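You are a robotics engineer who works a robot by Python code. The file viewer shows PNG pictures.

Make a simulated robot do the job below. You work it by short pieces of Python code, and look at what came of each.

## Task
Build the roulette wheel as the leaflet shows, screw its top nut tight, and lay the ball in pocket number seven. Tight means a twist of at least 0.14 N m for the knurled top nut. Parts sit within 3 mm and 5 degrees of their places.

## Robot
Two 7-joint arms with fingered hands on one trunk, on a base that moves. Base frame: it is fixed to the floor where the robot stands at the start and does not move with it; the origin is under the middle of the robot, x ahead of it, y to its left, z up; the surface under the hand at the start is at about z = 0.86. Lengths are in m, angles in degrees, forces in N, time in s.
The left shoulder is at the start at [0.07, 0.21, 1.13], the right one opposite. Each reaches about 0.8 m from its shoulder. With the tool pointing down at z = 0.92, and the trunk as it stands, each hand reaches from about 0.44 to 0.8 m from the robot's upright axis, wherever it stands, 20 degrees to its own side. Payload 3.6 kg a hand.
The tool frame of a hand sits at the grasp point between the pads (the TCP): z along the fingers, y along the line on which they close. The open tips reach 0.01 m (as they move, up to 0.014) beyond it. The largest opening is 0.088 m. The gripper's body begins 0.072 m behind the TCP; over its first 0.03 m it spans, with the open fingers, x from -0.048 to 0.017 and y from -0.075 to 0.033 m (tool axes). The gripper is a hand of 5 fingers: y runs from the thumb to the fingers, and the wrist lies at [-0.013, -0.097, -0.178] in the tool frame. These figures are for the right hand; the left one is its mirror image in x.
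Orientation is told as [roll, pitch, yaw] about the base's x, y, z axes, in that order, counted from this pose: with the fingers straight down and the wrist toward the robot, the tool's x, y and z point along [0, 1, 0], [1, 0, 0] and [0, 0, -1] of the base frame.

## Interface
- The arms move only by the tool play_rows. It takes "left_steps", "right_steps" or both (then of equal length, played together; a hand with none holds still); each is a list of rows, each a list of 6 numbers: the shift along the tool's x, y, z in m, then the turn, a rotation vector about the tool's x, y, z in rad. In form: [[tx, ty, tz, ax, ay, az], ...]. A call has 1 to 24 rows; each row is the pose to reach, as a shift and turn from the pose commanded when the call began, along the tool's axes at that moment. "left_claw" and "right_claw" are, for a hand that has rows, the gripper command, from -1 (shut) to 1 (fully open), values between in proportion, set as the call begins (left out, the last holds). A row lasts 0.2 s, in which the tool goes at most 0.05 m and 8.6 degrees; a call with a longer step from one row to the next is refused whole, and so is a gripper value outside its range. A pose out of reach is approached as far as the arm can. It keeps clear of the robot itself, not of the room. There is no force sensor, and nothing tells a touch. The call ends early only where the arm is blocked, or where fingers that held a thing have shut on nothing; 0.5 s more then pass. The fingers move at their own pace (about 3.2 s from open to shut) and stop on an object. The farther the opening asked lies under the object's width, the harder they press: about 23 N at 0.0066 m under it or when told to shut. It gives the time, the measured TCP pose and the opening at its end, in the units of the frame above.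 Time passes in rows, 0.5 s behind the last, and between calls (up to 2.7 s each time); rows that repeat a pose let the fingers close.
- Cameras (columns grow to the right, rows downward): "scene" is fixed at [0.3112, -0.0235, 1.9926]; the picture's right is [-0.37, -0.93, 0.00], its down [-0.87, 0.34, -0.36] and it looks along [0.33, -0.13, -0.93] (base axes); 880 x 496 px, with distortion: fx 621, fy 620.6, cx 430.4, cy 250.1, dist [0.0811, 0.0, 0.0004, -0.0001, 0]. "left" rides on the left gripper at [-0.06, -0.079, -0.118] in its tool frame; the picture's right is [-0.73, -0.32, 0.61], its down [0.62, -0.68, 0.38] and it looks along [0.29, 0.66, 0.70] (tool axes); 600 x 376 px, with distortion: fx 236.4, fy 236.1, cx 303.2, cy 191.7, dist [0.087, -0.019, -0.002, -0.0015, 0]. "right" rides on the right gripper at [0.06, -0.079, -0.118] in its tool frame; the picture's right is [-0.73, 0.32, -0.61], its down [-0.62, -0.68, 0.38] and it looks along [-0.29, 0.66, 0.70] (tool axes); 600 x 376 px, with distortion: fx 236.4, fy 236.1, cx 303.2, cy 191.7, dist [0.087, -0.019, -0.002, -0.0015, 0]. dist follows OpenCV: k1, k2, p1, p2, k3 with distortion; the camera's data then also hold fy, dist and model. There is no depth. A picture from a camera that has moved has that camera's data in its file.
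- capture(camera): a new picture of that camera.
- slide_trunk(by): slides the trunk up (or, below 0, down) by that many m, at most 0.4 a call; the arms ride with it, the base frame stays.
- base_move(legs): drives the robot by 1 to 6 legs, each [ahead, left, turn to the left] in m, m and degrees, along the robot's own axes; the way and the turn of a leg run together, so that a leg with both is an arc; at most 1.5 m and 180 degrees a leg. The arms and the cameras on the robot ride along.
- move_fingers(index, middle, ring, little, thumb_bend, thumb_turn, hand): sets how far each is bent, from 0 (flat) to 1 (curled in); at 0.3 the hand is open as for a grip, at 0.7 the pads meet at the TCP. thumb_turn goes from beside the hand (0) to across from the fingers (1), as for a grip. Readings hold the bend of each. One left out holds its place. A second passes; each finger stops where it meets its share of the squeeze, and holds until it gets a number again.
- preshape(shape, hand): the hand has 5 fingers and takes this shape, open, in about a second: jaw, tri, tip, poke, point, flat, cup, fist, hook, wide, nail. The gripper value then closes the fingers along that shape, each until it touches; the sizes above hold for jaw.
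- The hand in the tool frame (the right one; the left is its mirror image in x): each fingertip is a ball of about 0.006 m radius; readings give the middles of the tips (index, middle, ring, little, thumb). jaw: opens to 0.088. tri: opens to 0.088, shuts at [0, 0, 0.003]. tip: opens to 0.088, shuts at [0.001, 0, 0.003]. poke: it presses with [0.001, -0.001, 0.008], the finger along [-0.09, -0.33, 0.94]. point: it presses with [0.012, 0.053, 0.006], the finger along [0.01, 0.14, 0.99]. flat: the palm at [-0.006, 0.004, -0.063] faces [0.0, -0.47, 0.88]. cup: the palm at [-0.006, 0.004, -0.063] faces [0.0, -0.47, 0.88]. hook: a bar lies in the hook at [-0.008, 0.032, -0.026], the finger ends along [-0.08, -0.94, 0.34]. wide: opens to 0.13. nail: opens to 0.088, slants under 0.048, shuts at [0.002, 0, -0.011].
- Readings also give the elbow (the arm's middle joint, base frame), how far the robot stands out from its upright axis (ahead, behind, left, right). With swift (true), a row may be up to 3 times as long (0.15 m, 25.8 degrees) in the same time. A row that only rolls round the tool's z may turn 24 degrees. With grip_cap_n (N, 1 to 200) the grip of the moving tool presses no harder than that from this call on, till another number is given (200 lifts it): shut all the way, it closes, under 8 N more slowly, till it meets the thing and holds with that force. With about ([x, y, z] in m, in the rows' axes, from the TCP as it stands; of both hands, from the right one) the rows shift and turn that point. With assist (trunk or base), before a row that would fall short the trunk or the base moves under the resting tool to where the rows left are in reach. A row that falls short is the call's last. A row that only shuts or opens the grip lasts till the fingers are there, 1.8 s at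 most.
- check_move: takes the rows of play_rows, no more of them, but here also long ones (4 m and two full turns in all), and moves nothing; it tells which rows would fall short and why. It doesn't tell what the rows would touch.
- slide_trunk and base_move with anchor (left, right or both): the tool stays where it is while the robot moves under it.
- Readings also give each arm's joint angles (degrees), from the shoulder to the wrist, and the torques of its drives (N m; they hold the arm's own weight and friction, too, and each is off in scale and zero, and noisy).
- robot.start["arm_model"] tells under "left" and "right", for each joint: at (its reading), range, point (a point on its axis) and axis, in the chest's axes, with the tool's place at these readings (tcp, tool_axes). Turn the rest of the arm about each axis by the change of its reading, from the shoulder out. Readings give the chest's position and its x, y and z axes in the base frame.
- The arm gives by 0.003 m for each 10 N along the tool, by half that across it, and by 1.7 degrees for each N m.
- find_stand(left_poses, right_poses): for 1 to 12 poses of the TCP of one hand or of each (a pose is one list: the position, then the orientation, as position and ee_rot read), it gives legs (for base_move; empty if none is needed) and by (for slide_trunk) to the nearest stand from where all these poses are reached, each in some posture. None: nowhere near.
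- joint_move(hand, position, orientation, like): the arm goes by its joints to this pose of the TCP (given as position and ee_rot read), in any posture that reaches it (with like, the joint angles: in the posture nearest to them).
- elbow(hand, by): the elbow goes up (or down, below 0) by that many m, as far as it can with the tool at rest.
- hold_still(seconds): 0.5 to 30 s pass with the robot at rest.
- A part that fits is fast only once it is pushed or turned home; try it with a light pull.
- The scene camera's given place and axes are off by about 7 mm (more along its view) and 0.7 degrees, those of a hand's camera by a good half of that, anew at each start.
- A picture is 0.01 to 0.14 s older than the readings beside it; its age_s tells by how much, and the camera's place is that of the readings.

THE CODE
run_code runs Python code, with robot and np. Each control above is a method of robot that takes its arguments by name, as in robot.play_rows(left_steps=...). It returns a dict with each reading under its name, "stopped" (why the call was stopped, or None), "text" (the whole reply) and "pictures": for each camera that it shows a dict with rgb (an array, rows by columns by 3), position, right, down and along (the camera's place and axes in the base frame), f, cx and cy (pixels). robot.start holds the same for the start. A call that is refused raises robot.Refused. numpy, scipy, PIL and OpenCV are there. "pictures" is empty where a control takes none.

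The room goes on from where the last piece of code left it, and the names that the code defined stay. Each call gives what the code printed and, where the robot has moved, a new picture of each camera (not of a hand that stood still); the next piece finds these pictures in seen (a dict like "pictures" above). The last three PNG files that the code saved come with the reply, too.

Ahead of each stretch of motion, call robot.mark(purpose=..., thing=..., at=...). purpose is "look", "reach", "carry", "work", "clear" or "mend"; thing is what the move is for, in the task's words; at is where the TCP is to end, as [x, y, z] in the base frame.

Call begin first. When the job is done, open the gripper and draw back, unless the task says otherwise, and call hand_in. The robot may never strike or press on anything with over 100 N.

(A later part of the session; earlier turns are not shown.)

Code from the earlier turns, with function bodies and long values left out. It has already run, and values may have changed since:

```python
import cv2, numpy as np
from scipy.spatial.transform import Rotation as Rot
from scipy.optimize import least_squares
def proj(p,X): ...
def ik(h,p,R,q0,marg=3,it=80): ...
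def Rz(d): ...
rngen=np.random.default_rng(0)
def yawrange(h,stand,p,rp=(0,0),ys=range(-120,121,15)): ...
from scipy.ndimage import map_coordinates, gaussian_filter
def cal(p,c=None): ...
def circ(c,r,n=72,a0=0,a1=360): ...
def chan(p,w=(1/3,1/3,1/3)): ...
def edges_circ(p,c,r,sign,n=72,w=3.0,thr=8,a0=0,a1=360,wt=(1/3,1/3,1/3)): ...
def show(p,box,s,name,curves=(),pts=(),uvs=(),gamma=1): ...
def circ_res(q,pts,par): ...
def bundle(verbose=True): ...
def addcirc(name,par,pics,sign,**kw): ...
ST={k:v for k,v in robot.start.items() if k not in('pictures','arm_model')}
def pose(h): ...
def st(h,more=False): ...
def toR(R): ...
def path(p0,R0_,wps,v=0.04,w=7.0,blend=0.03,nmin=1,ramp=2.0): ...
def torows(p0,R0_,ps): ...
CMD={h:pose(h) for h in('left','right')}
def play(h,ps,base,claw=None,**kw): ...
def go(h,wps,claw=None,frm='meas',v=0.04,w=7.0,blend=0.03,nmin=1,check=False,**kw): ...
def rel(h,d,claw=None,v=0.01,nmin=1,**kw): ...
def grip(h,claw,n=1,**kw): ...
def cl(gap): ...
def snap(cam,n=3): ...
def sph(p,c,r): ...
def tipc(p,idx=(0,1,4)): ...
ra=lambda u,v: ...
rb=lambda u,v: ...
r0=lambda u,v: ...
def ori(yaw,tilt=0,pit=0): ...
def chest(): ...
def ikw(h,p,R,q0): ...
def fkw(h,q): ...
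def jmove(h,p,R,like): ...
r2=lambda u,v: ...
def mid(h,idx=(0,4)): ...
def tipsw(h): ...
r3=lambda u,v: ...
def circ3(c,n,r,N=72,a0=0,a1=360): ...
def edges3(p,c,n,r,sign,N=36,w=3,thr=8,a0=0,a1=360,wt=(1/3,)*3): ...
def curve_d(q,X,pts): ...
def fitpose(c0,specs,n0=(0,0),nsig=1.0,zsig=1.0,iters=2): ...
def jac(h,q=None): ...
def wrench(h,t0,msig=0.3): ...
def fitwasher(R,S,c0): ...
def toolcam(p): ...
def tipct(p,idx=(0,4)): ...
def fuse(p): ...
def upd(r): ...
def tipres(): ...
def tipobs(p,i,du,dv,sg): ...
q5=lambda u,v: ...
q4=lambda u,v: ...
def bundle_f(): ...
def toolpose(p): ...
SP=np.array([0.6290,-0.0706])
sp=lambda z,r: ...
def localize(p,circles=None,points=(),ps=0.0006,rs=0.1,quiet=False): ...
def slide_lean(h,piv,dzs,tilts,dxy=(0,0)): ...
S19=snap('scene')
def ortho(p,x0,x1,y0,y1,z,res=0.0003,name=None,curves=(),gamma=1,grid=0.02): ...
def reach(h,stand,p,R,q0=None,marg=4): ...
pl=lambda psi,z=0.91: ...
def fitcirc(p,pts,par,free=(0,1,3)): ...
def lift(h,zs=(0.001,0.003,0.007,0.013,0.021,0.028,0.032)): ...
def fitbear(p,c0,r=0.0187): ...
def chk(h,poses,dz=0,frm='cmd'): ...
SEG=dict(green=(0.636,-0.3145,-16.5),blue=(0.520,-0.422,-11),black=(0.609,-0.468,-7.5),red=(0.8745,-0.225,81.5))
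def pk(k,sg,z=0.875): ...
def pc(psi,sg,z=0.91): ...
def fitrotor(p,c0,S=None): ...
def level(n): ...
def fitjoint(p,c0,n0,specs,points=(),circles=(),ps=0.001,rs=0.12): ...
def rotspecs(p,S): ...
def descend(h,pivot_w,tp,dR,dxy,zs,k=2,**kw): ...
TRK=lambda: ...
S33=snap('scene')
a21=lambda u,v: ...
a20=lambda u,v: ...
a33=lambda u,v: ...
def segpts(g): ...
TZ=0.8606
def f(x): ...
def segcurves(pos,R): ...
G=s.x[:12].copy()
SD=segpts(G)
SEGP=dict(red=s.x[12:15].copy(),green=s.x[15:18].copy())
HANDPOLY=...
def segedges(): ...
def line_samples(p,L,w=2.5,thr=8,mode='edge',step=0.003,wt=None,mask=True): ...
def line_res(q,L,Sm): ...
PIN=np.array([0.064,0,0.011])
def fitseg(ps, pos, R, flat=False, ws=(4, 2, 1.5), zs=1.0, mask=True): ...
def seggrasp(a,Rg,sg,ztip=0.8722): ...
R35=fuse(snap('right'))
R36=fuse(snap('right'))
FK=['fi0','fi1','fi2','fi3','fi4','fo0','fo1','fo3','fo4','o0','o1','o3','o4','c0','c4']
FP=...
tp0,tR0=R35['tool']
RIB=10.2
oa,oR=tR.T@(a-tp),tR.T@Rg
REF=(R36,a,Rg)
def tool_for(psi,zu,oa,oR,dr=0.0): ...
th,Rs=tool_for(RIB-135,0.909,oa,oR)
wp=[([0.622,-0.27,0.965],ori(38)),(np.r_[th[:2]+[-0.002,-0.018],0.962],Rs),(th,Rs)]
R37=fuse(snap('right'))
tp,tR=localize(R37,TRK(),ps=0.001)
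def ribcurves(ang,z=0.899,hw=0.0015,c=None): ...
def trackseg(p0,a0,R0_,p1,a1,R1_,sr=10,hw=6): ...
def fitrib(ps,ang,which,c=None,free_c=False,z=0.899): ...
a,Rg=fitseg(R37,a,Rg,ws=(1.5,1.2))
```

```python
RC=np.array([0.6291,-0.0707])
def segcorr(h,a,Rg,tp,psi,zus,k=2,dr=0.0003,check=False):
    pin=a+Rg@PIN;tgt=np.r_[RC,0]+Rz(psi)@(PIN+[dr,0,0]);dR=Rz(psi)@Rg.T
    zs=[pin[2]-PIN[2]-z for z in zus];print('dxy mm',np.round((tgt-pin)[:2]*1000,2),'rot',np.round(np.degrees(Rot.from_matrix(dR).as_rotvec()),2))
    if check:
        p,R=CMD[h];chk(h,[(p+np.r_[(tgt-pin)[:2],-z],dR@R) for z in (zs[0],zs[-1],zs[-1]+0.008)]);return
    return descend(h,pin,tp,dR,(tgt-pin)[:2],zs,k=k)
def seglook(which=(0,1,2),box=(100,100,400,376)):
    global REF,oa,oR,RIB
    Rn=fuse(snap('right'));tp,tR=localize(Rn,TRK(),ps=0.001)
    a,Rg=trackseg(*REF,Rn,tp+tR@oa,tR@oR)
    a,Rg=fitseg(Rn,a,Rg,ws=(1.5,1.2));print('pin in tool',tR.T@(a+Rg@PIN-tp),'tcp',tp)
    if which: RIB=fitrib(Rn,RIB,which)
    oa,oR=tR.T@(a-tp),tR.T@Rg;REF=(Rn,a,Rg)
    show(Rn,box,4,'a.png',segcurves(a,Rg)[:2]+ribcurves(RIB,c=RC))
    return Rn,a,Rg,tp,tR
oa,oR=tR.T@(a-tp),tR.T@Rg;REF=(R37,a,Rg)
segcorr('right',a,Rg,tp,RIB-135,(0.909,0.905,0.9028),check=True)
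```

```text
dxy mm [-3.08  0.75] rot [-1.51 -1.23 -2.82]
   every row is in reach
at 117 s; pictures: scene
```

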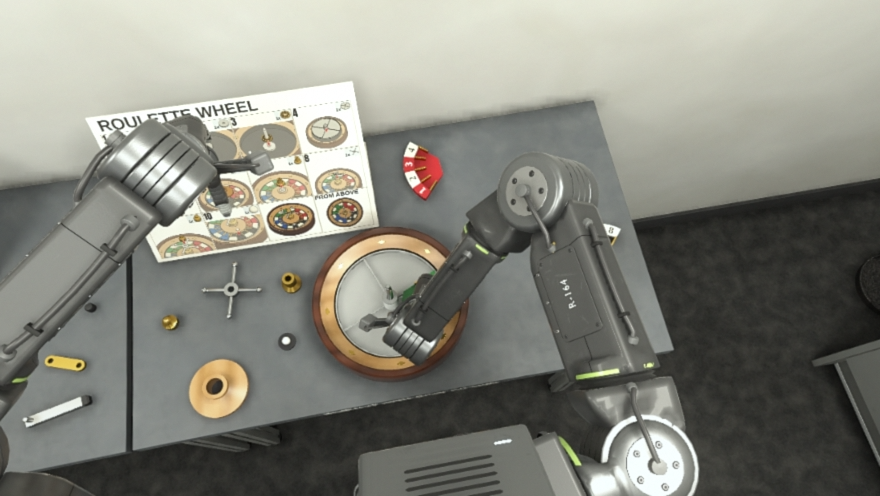

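```python
segcorr('right',a,Rg,tp,RIB-135,(0.909,0.905,0.903))
R38,a,Rg,tp,tR=seglook()
segcorr('right',a,Rg,tp,RIB-135,(0.902,0.894),check=True)
```

```text
dxy mm [-3.08  0.75] rot [-1.51 -1.23 -2.82]
right t 118.3 [0.5893, -0.1225, 0.919] [-0.6, -2.4, -41.4] gap 0.0002 q [97.9, 7.0, -140.3, 117.9, 56.3, -81.1, 164.3] tq [12.12, -0.03, 3.28, -0.34, -0.23, -0.48, 0.05]
own [ 1.9   0.34 -0.85] [-0.03 -0.06  0.01] sd [0.43 0.41 0.21] n [47] med 0.1
track n 14 score 0.79 pin [ 0.5916 -0.1226  0.9131] [   0.32   -0.1  -124.75]
apex [ 0.628  -0.0699  0.9021] pin [ 0.5916 -0.1225  0.9132] roll,pitch,yaw [   0.36   -0.03 -124.63] n [47] med 0.11
pin in tool [ 0.0004 -0.0002  0.0049] tcp [ 0.5914 -0.1228  0.918 ]
rib 9.77 [ 0.6282 -0.0702] [56]
dxy mm [ 0.4  -0.68] rot [ 0.23  0.27 -0.6 ]
   every row is in reach
at 118 s; pictures: scene, right, a.png
```

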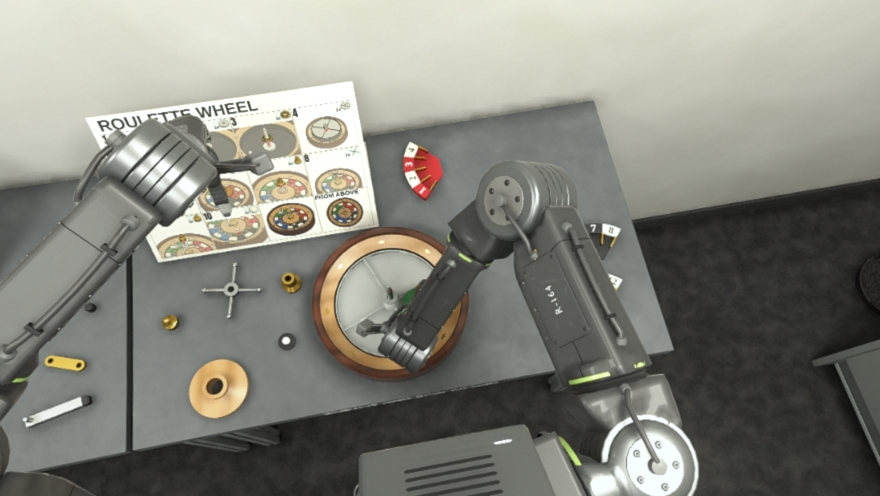

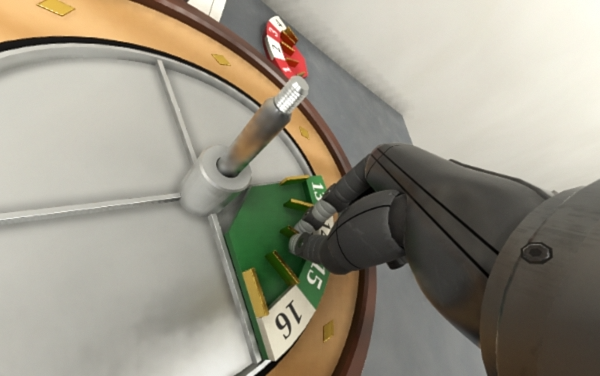

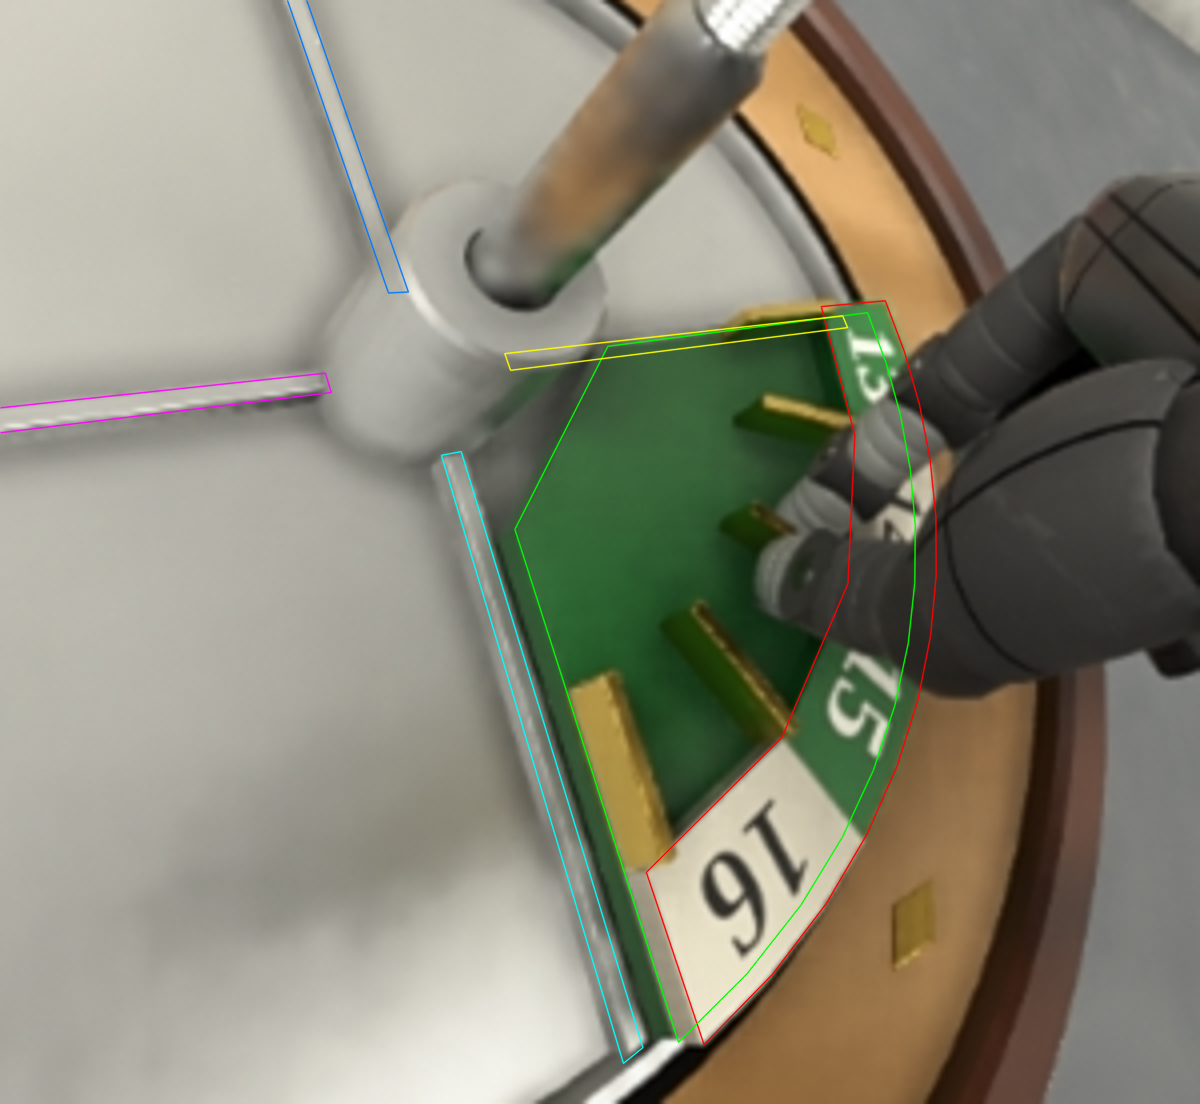

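```python
t0=np.array(ST['right_joint torques'])
RIB=9.95
segcorr('right',a,Rg,tp,RIB-135,(0.9015,0.900,0.898,0.8955,0.8935),k=1);wrench('right',t0,0.05)
R39,a,Rg,tp,tR=seglook()
```

```text
dxy mm [ 0.56 -0.79] rot [ 0.23  0.27 -0.42]
right t 119.6 [0.5911, -0.1227, 0.9098] [-0.8, -2.0, -42.0] gap 0.0003 q [96.6, 7.0, -140.5, 116.4, 56.1, -80.5, 163.9] tq [10.89, -0.09, 3.21, 0.11, -0.24, -0.07, 0.03]
F [ 0.5 -0.8  2.6] M [-0.01   0.022 -0.027] res [ 0.7 -1.1  0.2 -1.2  1.   0.3 -0.2]
own [ 0.57  0.04 -0.2 ] [-0.03  0.11  0.01] sd [0.44 0.4  0.19] n [53] med 0.09
track n 14 score 0.62 pin [ 0.5921 -0.123   0.9051] [  -0.43    1.8  -125.04]
apex [ 0.6285 -0.0709  0.8927] pin [ 0.592  -0.1232  0.9047] roll,pitch,yaw [  -0.21   -0.97 -124.98] n [49] med 0.11
pin in tool [-0.     -0.      0.0053] tcp [ 0.592  -0.123   0.9101]
rib 9.47 [ 0.6291 -0.0711] [65]
at 120 s; pictures: scene, right, a.png
```

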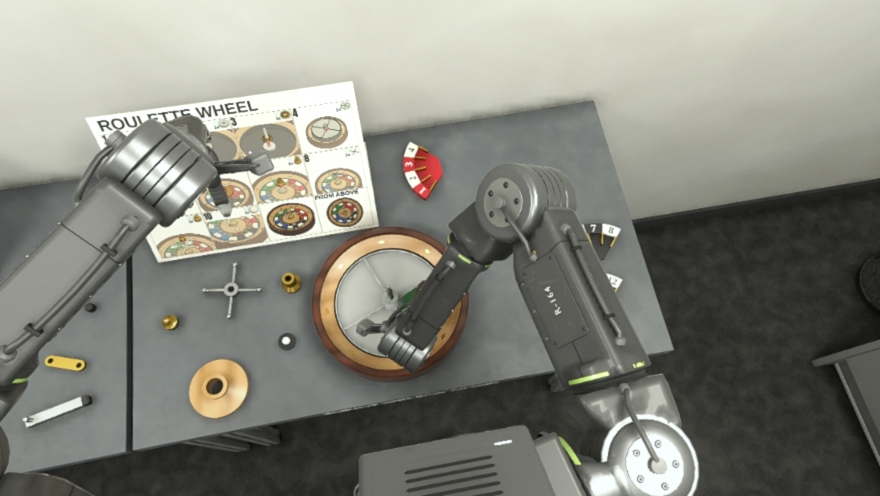

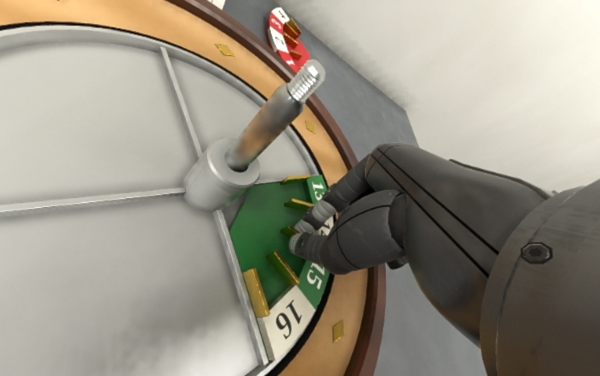

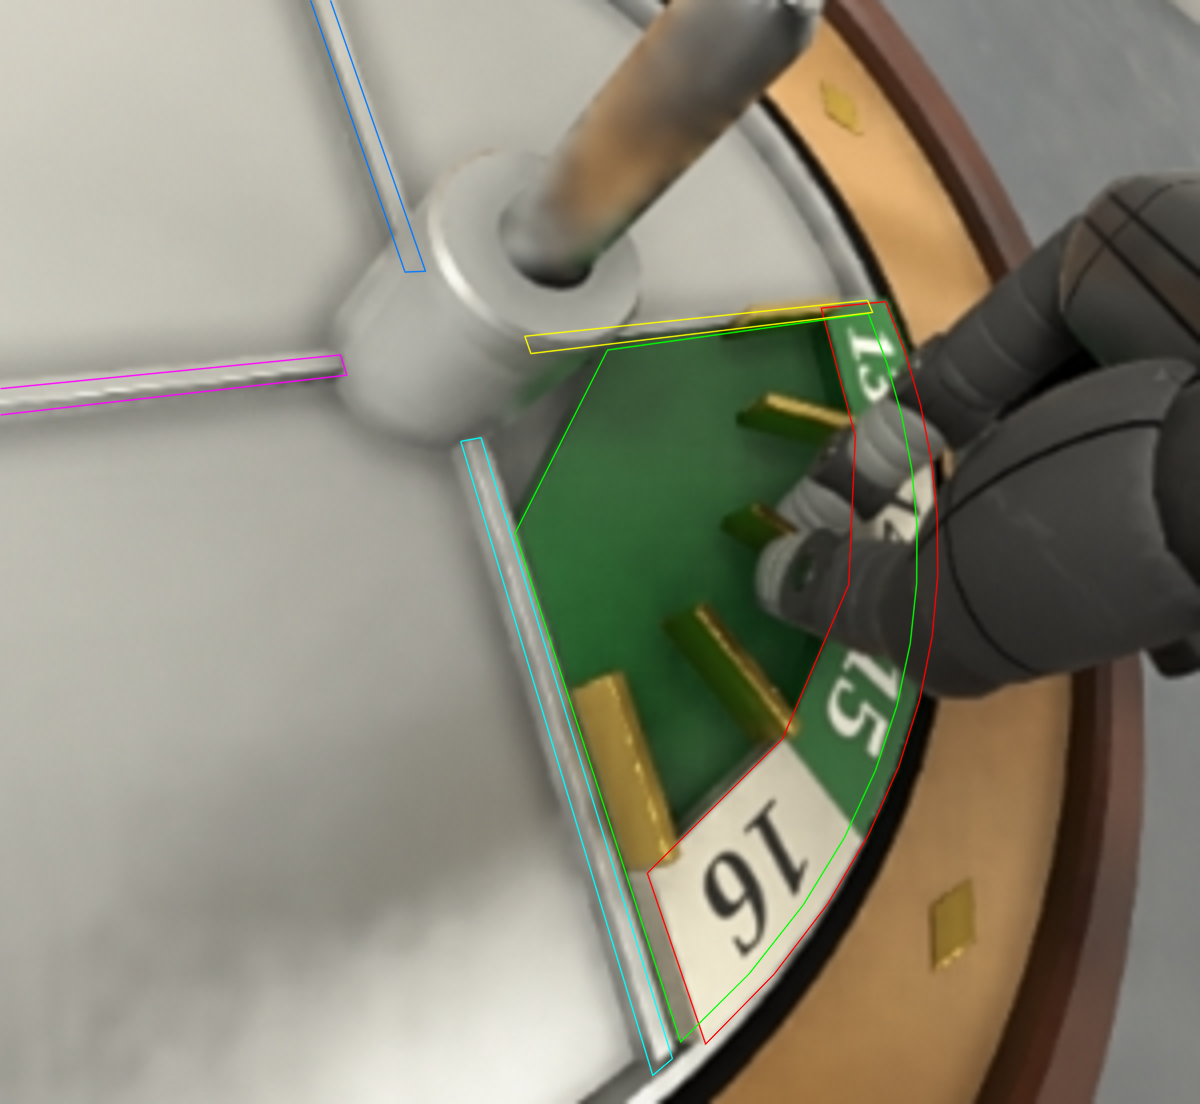

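```python
for k in ('blue','black'):
    x,y,fz=SEG[k];a_,R_=fitseg(S19,np.r_[np.array([x,y])-0.063*Rz(fz)[:2,0],TZ],Rz(fz),flat=True,zs=1e-5,ws=(2,1.5,1.2));SEGP[k]=(a_,R_)
t,Rt=seggrasp(*SEGP['blue'],1)
p,R=CMD['right']
wp=[(p+[0,0,0.05],R),([0.585,-0.24,0.975],ori(15)),(t+[0,0.01,0.055],Rt),(t+[0,0,0.016],Rt)]
go('right',wp+[(t,Rt)],frm='cmd',check=True)
robot.mark(purpose='clear',thing='green segment',at=list(p+[0,0,0.05]))
grip('right',cl(0.011))
R40,a,Rg,tp,tR=seglook()
```

```text
apex [ 0.4586 -0.4095  0.8606] pin [ 0.5215 -0.4213  0.8716] roll,pitch,yaw [  0.     0.   -10.64] n [108] med 0.1
apex [ 0.5466 -0.4578  0.8606] pin [ 0.61   -0.4667  0.8716] roll,pitch,yaw [-0.   -0.   -7.99] n [89] med 0.22
22 rows; every row is in reach
right fingertips at the last pose, as now bent (base frame): [[0.521, -0.416, 0.873], [0.529, -0.423, 0.925], [0.542, -0.428, 0.931], [0.552, -0.431, 0.935], [0.52, -0.426, 0.874]]
right t 121.2 [0.5916, -0.1221, 0.9096] [-0.7, -2.1, -41.9] gap 0.0138 q [96.6, 7.0, -140.5, 116.3, 56.1, -80.4, 163.9] tq [11.79, -0.27, 3.08, -0.03, -0.12, -0.39, 0.02]
  tips [[0.0009, 0.0065, 0.0023], [-0.0073, -0.0028, -0.0416], [-0.0211, -0.0052, -0.0482], [-0.0296, -0.007, -0.0528], [0.0014, -0.0099, 0.0012]] bend [0.7, 0.95, 0.97, 0.97, 0.63, 1.0] elbow [0.5613, -0.2455, 1.3032] chest [0.1875, -0.0186, 1.2915]
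own [ 1.04  0.42 -0.45] [-0.    0.15  0.01] sd [0.57 0.4  0.24] n [51] med 0.07
track n 14 score 0.92 pin [ 0.5918 -0.1229  0.9048] [  -0.04   -0.92 -125.03]
apex [ 0.6286 -0.0708  0.8925] pin [ 0.5918 -0.1228  0.905 ] roll,pitch,yaw [   0.03   -1.39 -125.28] n [48] med 0.11
pin in tool [-0.0004 -0.0003  0.0043] tcp [ 0.5921 -0.1226  0.9094]
rib 9.25 [ 0.6291 -0.071 ] [62]
at 122 s; pictures: scene, right, a.png
```

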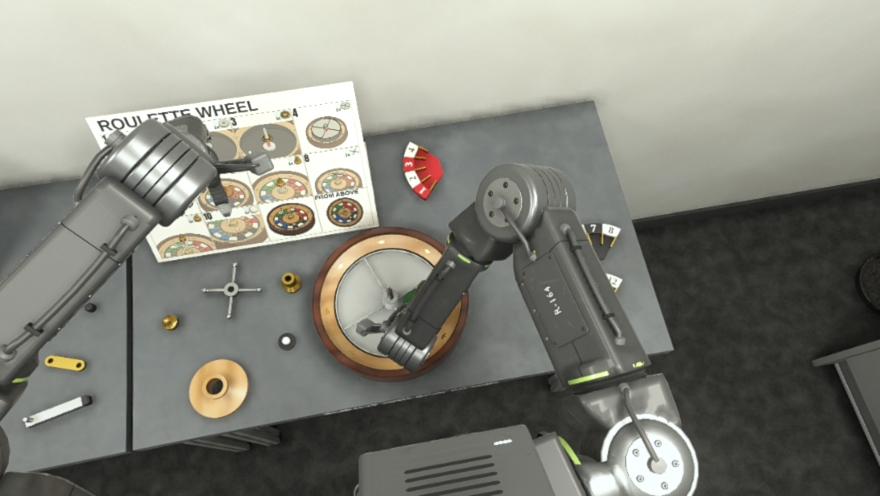

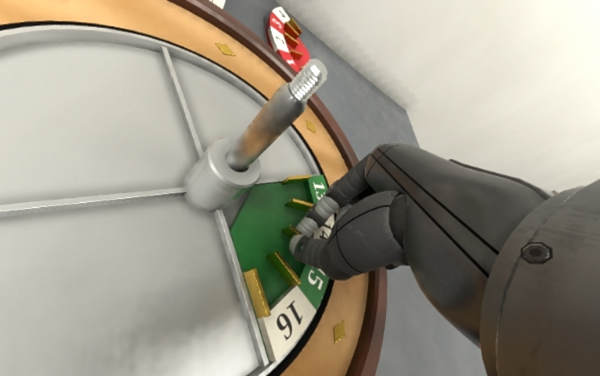

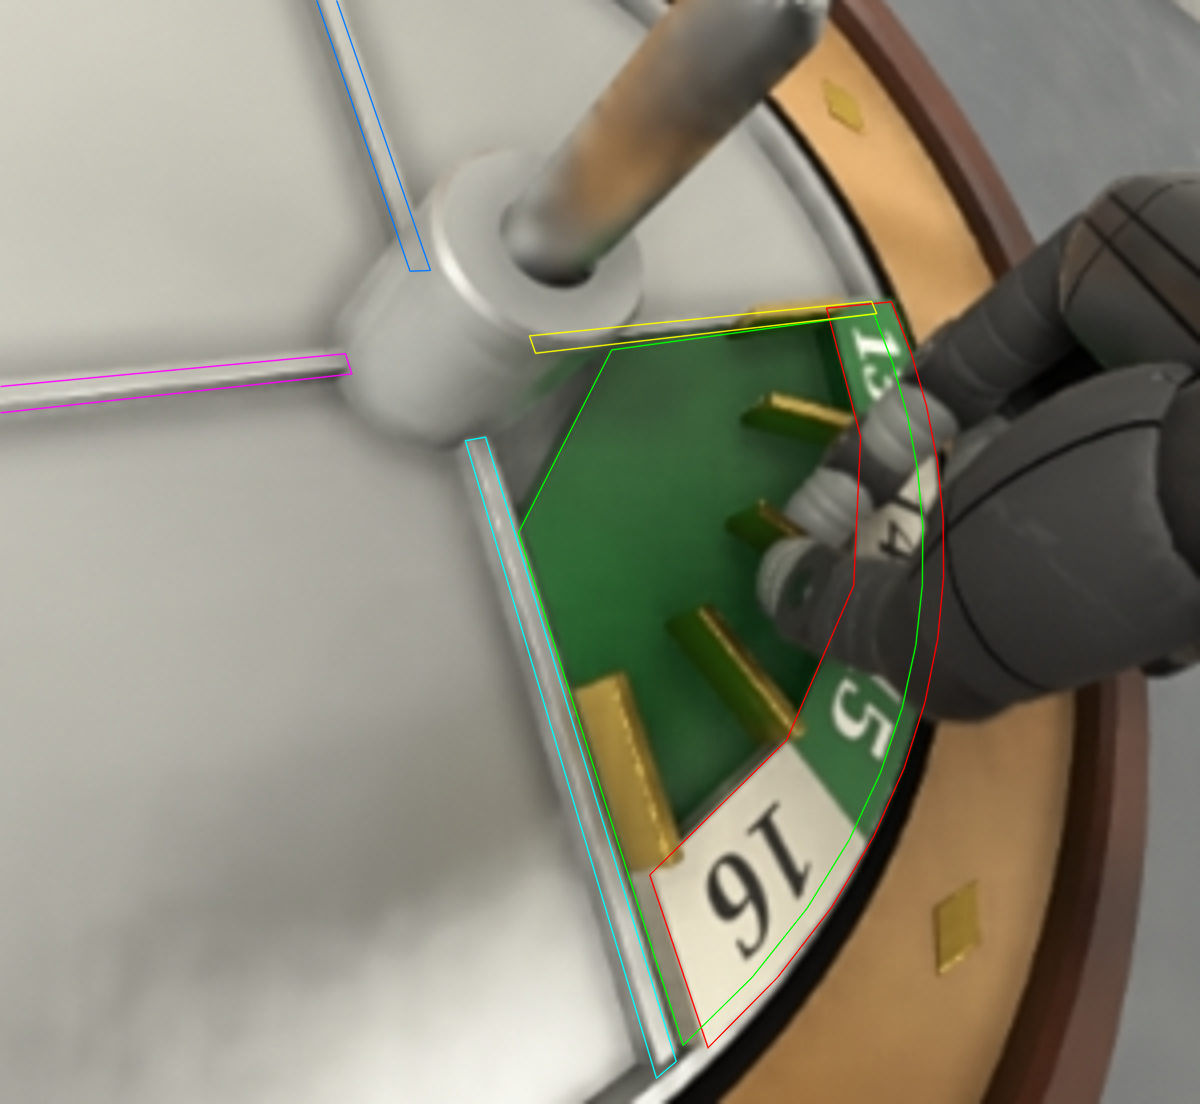

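```python
robot.mark(purpose='reach',thing='blue segment',at=list(t))
go('right',wp,frm='cmd',v=0.03,w=8,blend=0.022);st('right',True)
def look_pick(k):
    Rn=fuse(snap('right'));tp,tR=Rn['tool'];print(tp,CMD['right'][0])
    a,Rg=SEGP[k];best=None
    a,Rg=fitseg(Rn,a,Rg,flat=True,zs=0.0005,ws=(3,2,1.2));print('pin in tool',tR.T@(a+Rg@PIN-tp))
    show(Rn,(160,140,420,376),4,'a.png',segcurves(a,Rg)+tipc(Rn,(0,4)),gamma=0.8)
    return Rn,a,Rg,tp,tR
R41,a,Rg,tp,tR=look_pick('blue');S41=snap('scene')
RIB=fitrib(S41,9.6,(0,1))
ag,Rgg=fitseg(S41,np.r_[RC,0.8945],Rz(RIB-135),flat=True,zs=1e-5,ws=(1.5,1.2))
ortho(S41,0.51,0.75,-0.19,0.05,0.899,0.00025,'c.png',ribcurves(RIB,c=RC));
```

```text
right t 127.0 [0.5227, -0.4216, 0.8939] [0.1, 0.3, 79.3] gap 0.0092 q [84.3, 86.1, -126.1, 95.6, 135.6, -45.2, -103.5] tq [5.86, 1.82, 4.6, 0.25, 0.3, -0.17, 0.03]
right t 127.0 [0.5227, -0.4216, 0.8939] [0.1, 0.3, 79.3] gap 0.0092 q [84.3, 86.1, -126.1, 95.6, 135.6, -45.2, -103.5] tq [5.86, 1.82, 4.6, 0.25, 0.3, -0.17, 0.03]
  tips [[0.0005, 0.0108, 0.0042], [-0.0081, -0.0033, -0.0387], [-0.0212, -0.006, -0.0457], [-0.0313, -0.0067, -0.0523], [-0.0006, -0.0122, 0.0035]] bend [0.64, 0.93, 0.95, 0.96, 0.66, 1.0] elbow [0.3004, -0.5329, 1.2671] chest [0.1861, -0.021, 1.2908]
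[ 0.5223 -0.4219  0.8947] [ 0.5223 -0.4211  0.8912]
apex [ 0.458  -0.4102  0.8605] pin [ 0.5209 -0.4218  0.8715] roll,pitch,yaw [  0.    -0.   -10.43] n [69] med 0.11
pin in tool [ 0.0014 -0.0001  0.0232]
rib 9.93 [ 0.6297 -0.0701] [49]
apex [ 0.6294 -0.0704  0.8945] pin [ 0.5926 -0.1227  0.9055] roll,pitch,yaw [   0.      0.   -125.16] n [103] med 0.09
at 127 s; pictures: scene, right, a.png, c.png
```

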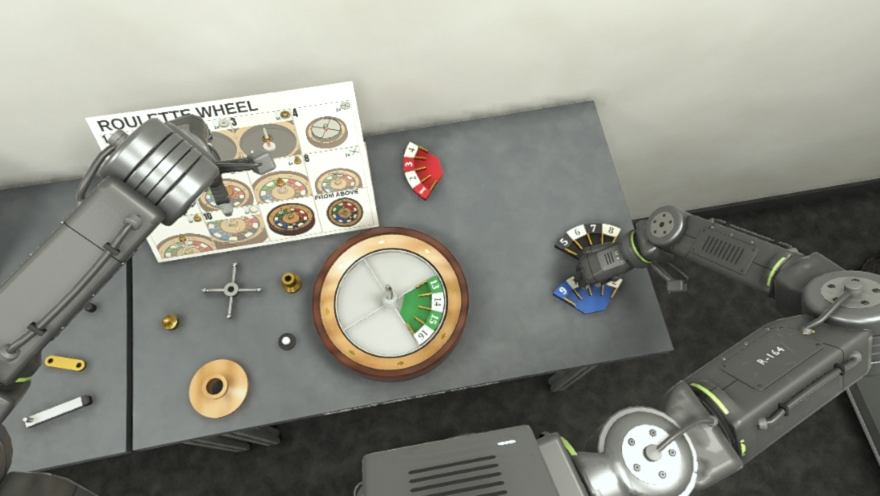

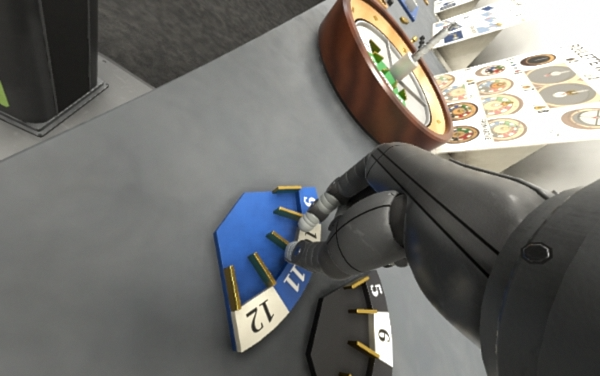

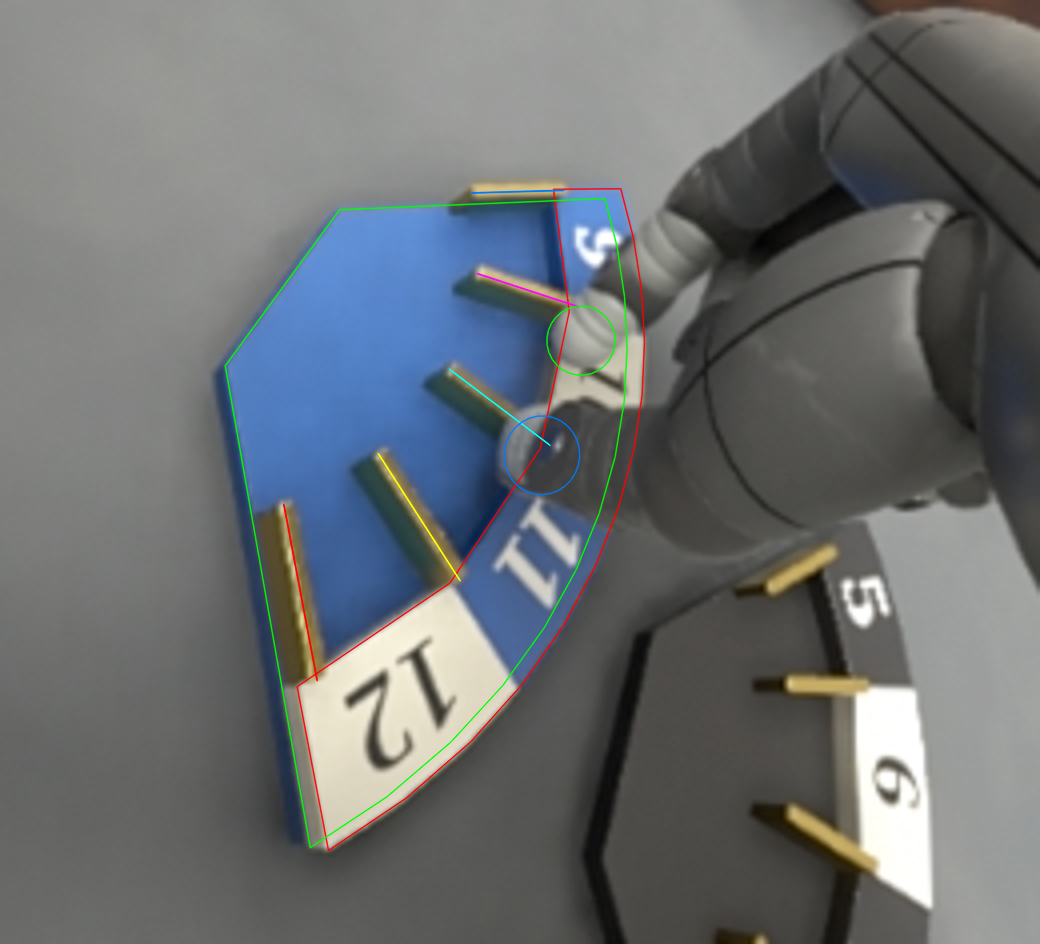

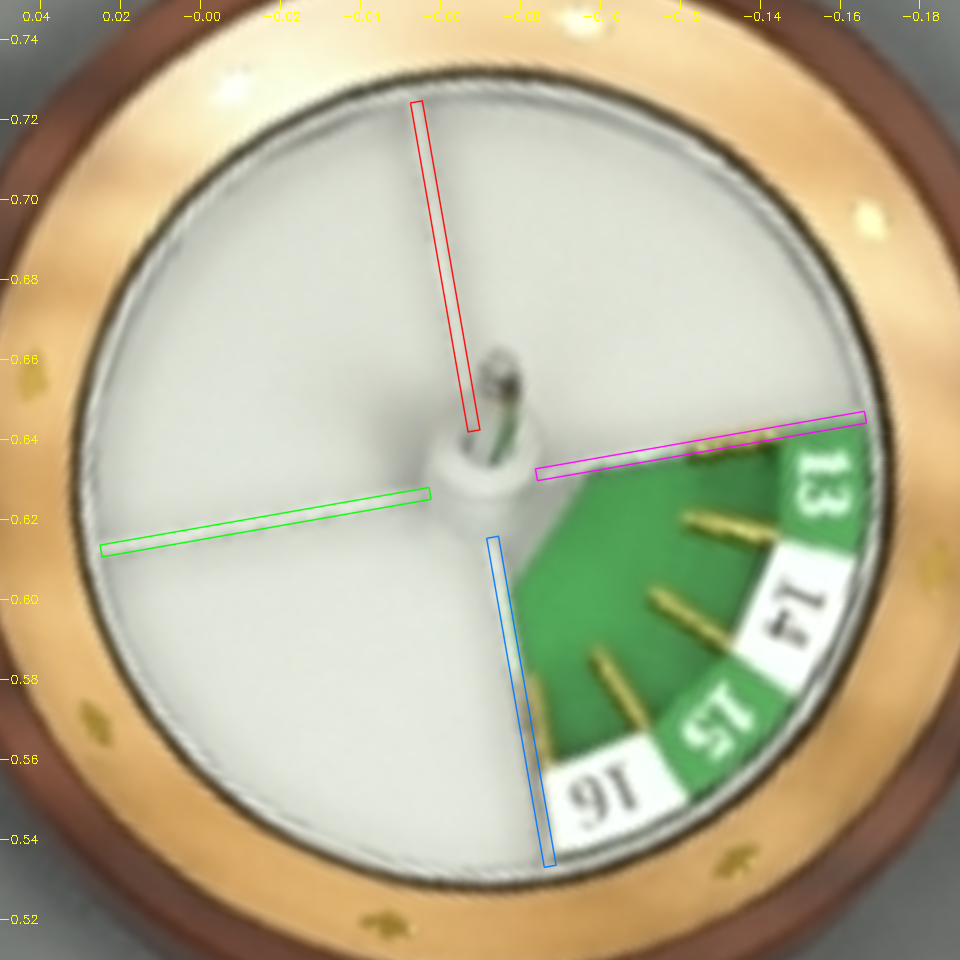

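```python
def pick_seg(a,Rg,tp,tR,name,psi):
    global oa,oR,REF
    CMD['right']=(tp,tR)
    d=tR.T@(a+Rg@PIN-tp)-[0.0007,-0.0006,0.0038]
    t0=np.array(ST['right_joint torques'])
    rel('right',tR@d,v=0.007);wrench('right',t0,0.05)
    grip('right',-1,grip_cap_n=8)
    Ra=fuse(snap('right'));tp,tR=Ra['tool']
    a,Rg=trackseg(*REF,Ra,a,Rg)
    a,Rg=fitseg(Ra,a,Rg,ws=(1.5,1.2));print('pin in tool',tR.T@(a+Rg@PIN-tp));oa,oR=tR.T@(a-tp),tR.T@Rg;REF=(Ra,a,Rg)
    robot.mark(purpose='carry',thing=name+' segment',at=pl(psi,0.909))
    lift('right',(0.001,0.003,0.007,0.013,0.019,0.023))
    Rb=fuse(snap('right'));tp,tR=Rb['tool']
    a,Rg=trackseg(*REF,Rb,tp+tR@oa,tR@oR)
    a,Rg=fitseg(Rb,a,Rg,ws=(1.5,1.2));print('pin in tool',tR.T@(a+Rg@PIN-tp));oa,oR=tR.T@(a-tp),tR.T@Rg;REF=(Rb,a,Rg)
    show(Rb,(160,120,420,376),4,'a.png',segcurves(a,Rg),gamma=0.8)
    return Rb,a,Rg,tp,tR
REF=(R41,a,Rg)
R42,a,Rg,tp,tR=pick_seg(a,Rg,tp,tR,'blue',RIB-45)
```

```text
right t 128.6 [0.5228, -0.4199, 0.8768] [0.1, 0.2, 79.2] gap 0.0113 q [80.7, 83.2, -126.5, 93.0, 140.0, -42.6, -107.9] tq [2.96, 1.77, 2.42, -1.19, -0.38, 0.13, -0.04]
F [0.5 1.6 8.3] M [-0.027 -0.024  0.002] res [ 1.9  1.6 -0.8  2.1 -1.   0.8  0.4]
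right t 130.2 [0.5218, -0.4194, 0.8751] [0.1, 0.3, 79.2] gap 0.0051 q [80.7, 83.2, -126.5, 93.0, 139.9, -42.5, -107.9] tq [4.5, 1.51, 2.74, -0.22, 0.01, -0.02, 0.03]
  tips [[0.0027, 0.0029, 0.0024], [-0.008, -0.0029, -0.0461], [-0.0215, -0.006, -0.0516], [-0.0305, -0.0068, -0.0559], [-0.0002, -0.0086, 0.0025]] bend [0.71, 0.98, 0.99, 1.0, 0.67, 1.0] elbow [0.3103, -0.5319, 1.2638] chest [0.1865, -0.0191, 1.2902]
track n 14 score 0.87 pin [ 0.5201 -0.4209  0.8713] [ -0.28  -0.25 -10.52]
apex [ 0.4574 -0.4094  0.8602] pin [ 0.5203 -0.4209  0.8716] roll,pitch,yaw [  0.06  -0.36 -10.43] n [63] med 0.09
pin in tool [ 0.0012 -0.0015  0.0037]
right t 131.9 [0.521, -0.4208, 0.8965] [0.1, 0.2, 79.3] gap 0.0047 q [83.2, 86.7, -124.8, 96.4, 134.8, -45.3, -103.0] tq [5.96, 1.78, 5.1, 0.19, 0.33, -0.11, 0.06]
  tips [[0.0027, 0.0029, 0.0024], [-0.0066, -0.0016, -0.0484], [-0.021, -0.0047, -0.0548], [-0.0313, -0.0051, -0.0592], [-0.0002, -0.0086, 0.0025]] bend [0.71, 1.0, 1.0, 1.0, 0.67, 1.0] elbow [0.2948, -0.5319, 1.2677] chest [0.1863, -0.0214, 1.2917]
track n 14 score 0.64 pin [ 0.5188 -0.4228  0.8944] [-0.53 -0.09 -3.17]
apex [ 0.4552 -0.4202  0.8821] pin [ 0.5192 -0.4221  0.8929] roll,pitch,yaw [ 0.14  0.17 -1.72] n [65] med 0.08
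pin in tool [ 0.0014 -0.0016  0.0038]
at 132 s; pictures: scene, right, a.png
```

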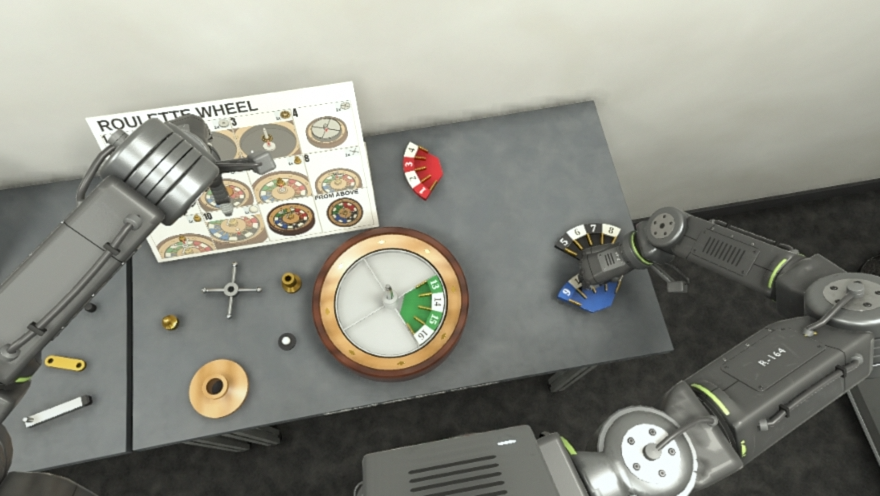

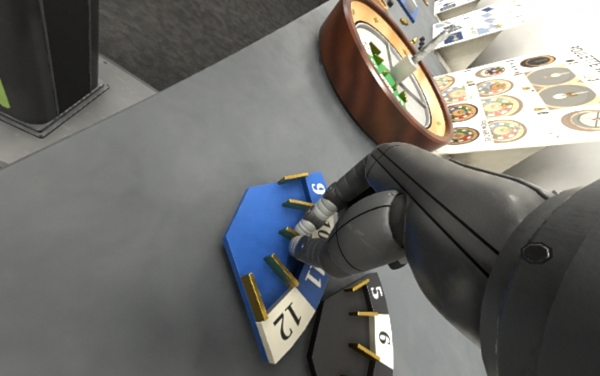

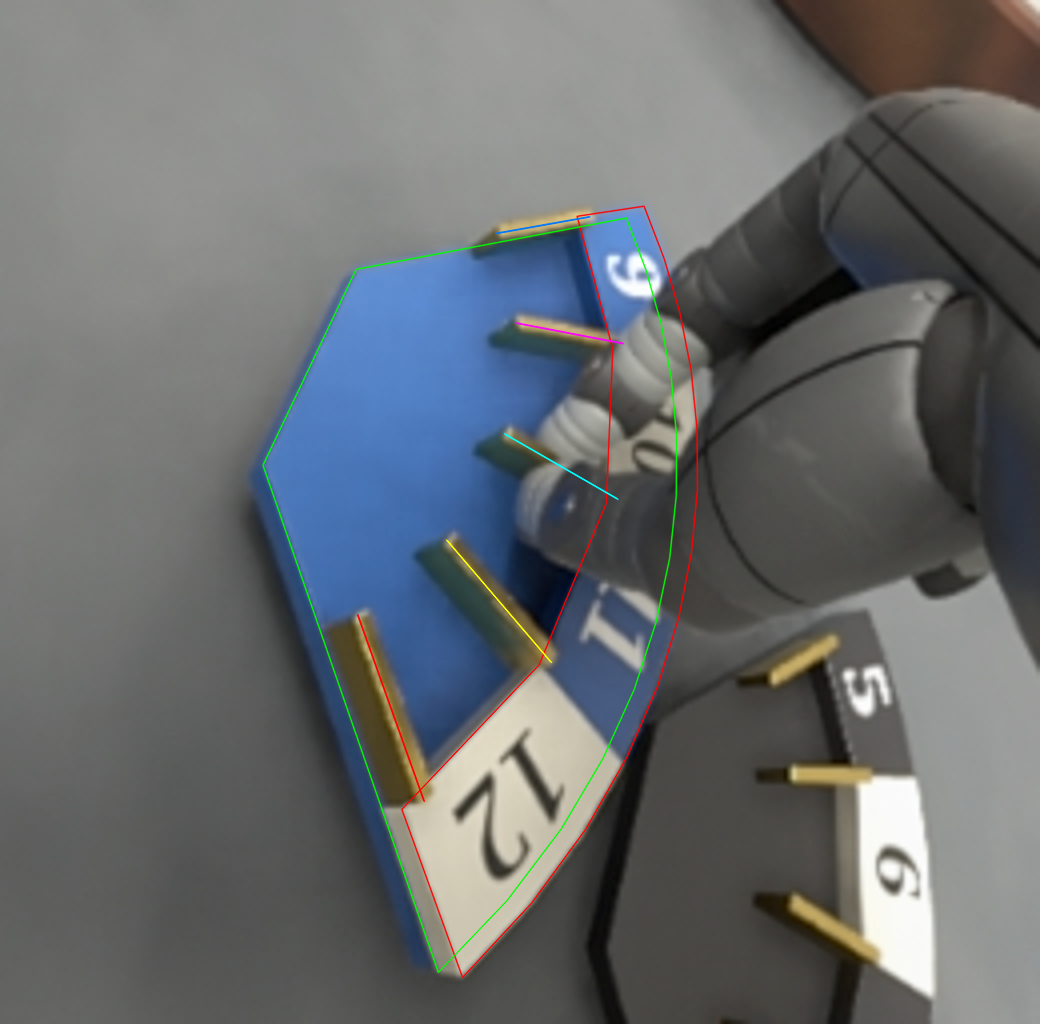

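```python
psi=RIB-45
th,Rs=tool_for(psi,0.914,oa,oR)
CMD['right']=(tp,tR)
wp=[([0.56,-0.35,0.962],ori(70)),(np.r_[th[:2]+[0,-0.012],0.962],Rs),(th,Rs)]
go('right',wp+[(th-[0,0,0.02],Rs)],frm='cmd',check=True)
go('right',wp,frm='cmd',v=0.028,w=7,blend=0.025);st('right',True)
R43,a,Rg,tp,tR=seglook(which=(1,));S43=snap('scene');RIB=fitrib(S43,RIB,(1,))
ag,Rgg=fitseg(R43,np.r_[RC,0.894],Rz(RIB-135),flat=True,zs=0.0003,ws=(2,1.2))
segcorr('right',a,Rg,tp,psi,(0.91,0.903),check=True)
```

```text
13 rows; every row is in reach
right fingertips at the last pose, as now bent (base frame): [[0.685, -0.103, 0.907], [0.689, -0.113, 0.958], [0.696, -0.125, 0.964], [0.703, -0.131, 0.968], [0.679, -0.112, 0.907]]
right t 136.5 [0.6842, -0.1059, 0.9294] [0.2, 0.3, 45.9] gap 0.0047 q [78.4, 42.4, -108.9, 103.8, 51.9, -33.5, 35.5] tq [13.4, 1.04, 5.83, 1.17, -0.11, 0.55, 0.03]
right t 136.5 [0.6842, -0.1059, 0.9294] [0.2, 0.3, 45.9] gap 0.0047 q [78.4, 42.4, -108.9, 103.8, 51.9, -33.5, 35.5] tq [13.4, 1.04, 5.83, 1.17, -0.11, 0.55, 0.03]
  tips [[0.0027, 0.0029, 0.0024], [-0.0066, -0.0016, -0.0484], [-0.021, -0.0043, -0.0549], [-0.0313, -0.0051, -0.0592], [0.0009, -0.0074, 0.0013]] bend [0.71, 1.0, 1.0, 1.0, 0.67, 1.0] elbow [0.4904, -0.4138, 1.2343] chest [0.1875, -0.0189, 1.2913]
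own [ 0.28 -0.87  0.08] [-0.03 -0.01 -0.01] sd [0.41 0.4  0.19] n [38] med 0.05
track n 15 score 0.68 pin [ 0.6829 -0.1067  0.9257] [ -0.38  -0.13 -36.89]
apex [ 0.632  -0.0683  0.9144] pin [ 0.6831 -0.1067  0.9256] roll,pitch,yaw [ -0.22  -0.2  -37.01] n [58] med 0.12
pin in tool [ 0.0016 -0.0016  0.0041] tcp [ 0.6853 -0.1067  0.9297]
rib 9.76 [ 0.6292 -0.0706] [25]
rib 9.42 [ 0.6292 -0.0706] [25]
apex [ 0.6287 -0.0701  0.8958] pin [ 0.5919 -0.1225  0.9068] roll,pitch,yaw [  -0.     0.  -125.1] n [41] med 0.16
dxy mm [-1.33 -0.9 ] rot [0.29 0.03 1.94]
   every row is in reach
at 137 s; pictures: scene, right, a.png
```

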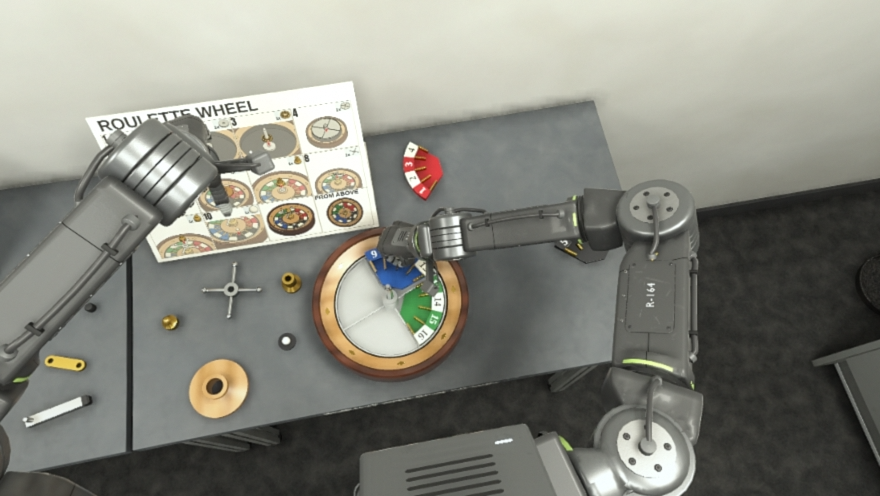

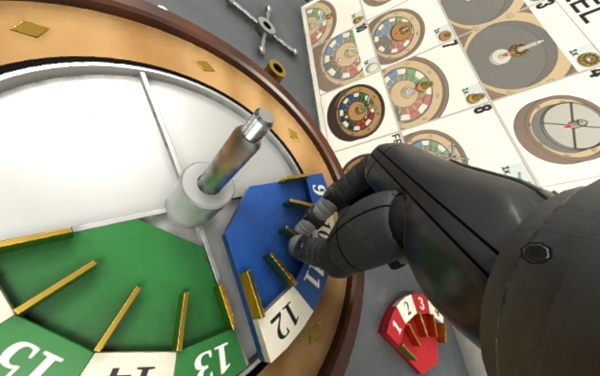

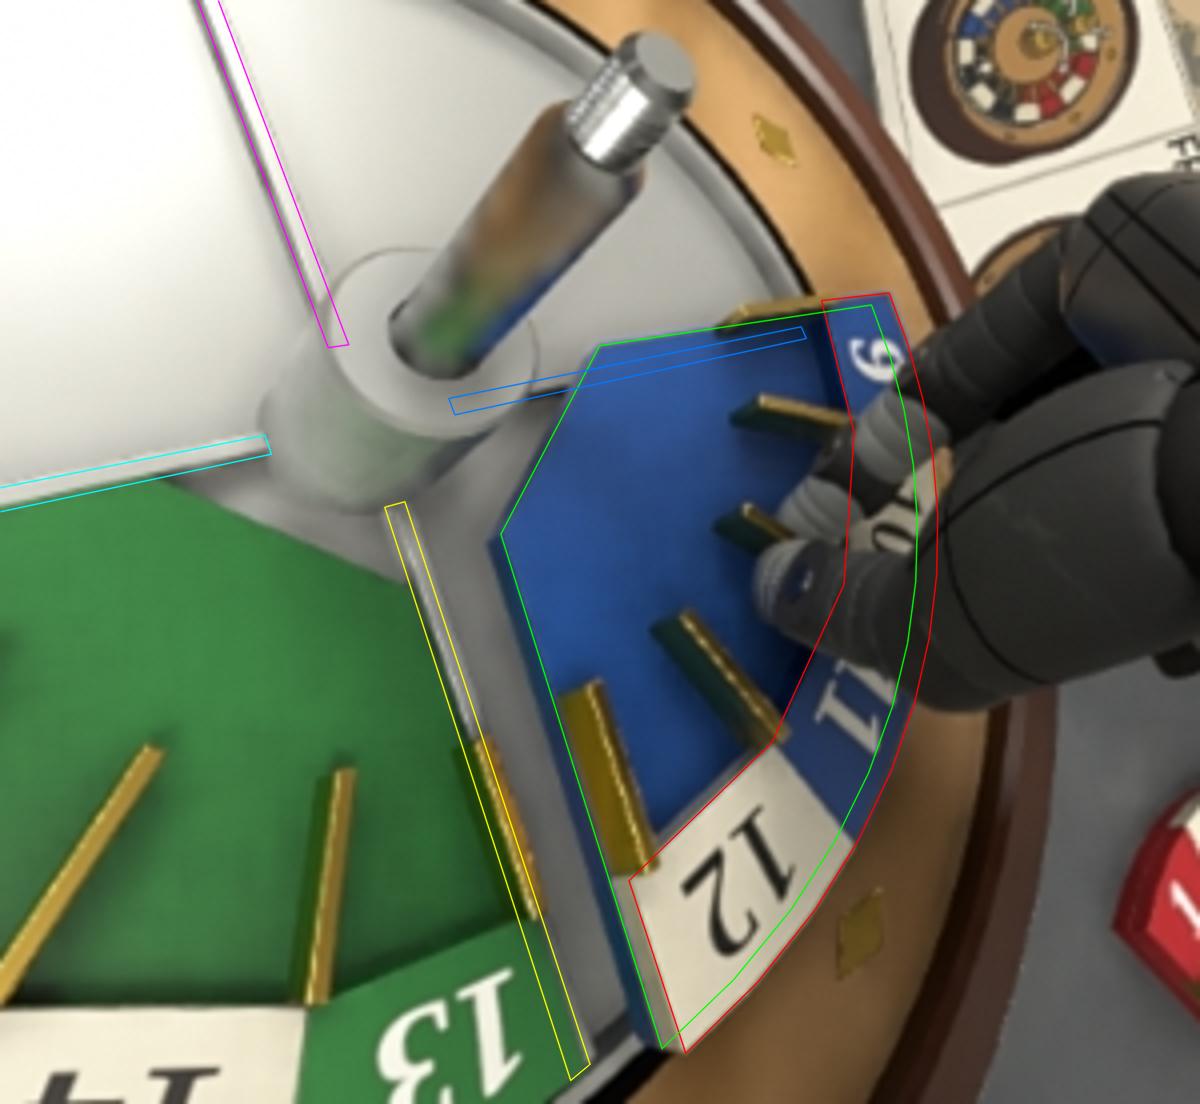

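```python
RIB=9.9;psi=RIB-45
segcorr('right',a,Rg,tp,psi,(0.912,0.908,0.905,0.9035))
R44,a,Rg,tp,tR=seglook(which=())
segcorr('right',a,Rg,tp,psi,(0.91,0.903),check=True)
```

```text
dxy mm [-1.34 -0.93] rot [0.29 0.03 1.91]
right t 137.7 [0.6834, -0.1056, 0.9179] [0.5, -0.1, 47.8] gap 0.0047 q [77.4, 42.1, -109.8, 102.2, 52.7, -30.7, 32.6] tq [12.47, 0.27, 6.32, 0.72, -0.21, 0.48, 0.06]
own [ 0.19 -1.23  0.15] [ 0.01 -0.04 -0.01] sd [0.42 0.36 0.18] n [45] med 0.04
track n 15 score 0.85 pin [ 0.6813 -0.1079  0.9138] [  0.28   0.04 -35.19]
apex [ 0.6289 -0.071   0.903 ] pin [ 0.6812 -0.1079  0.9139] roll,pitch,yaw [  0.17   0.14 -35.19] n [57] med 0.12
pin in tool [ 0.0017 -0.0016  0.004 ] tcp [ 0.6836 -0.1078  0.9179]
dxy mm [0.47 0.2 ] rot [-0.22 -0.01  0.09]
   every row is in reach
at 138 s; pictures: scene, right, a.png
```

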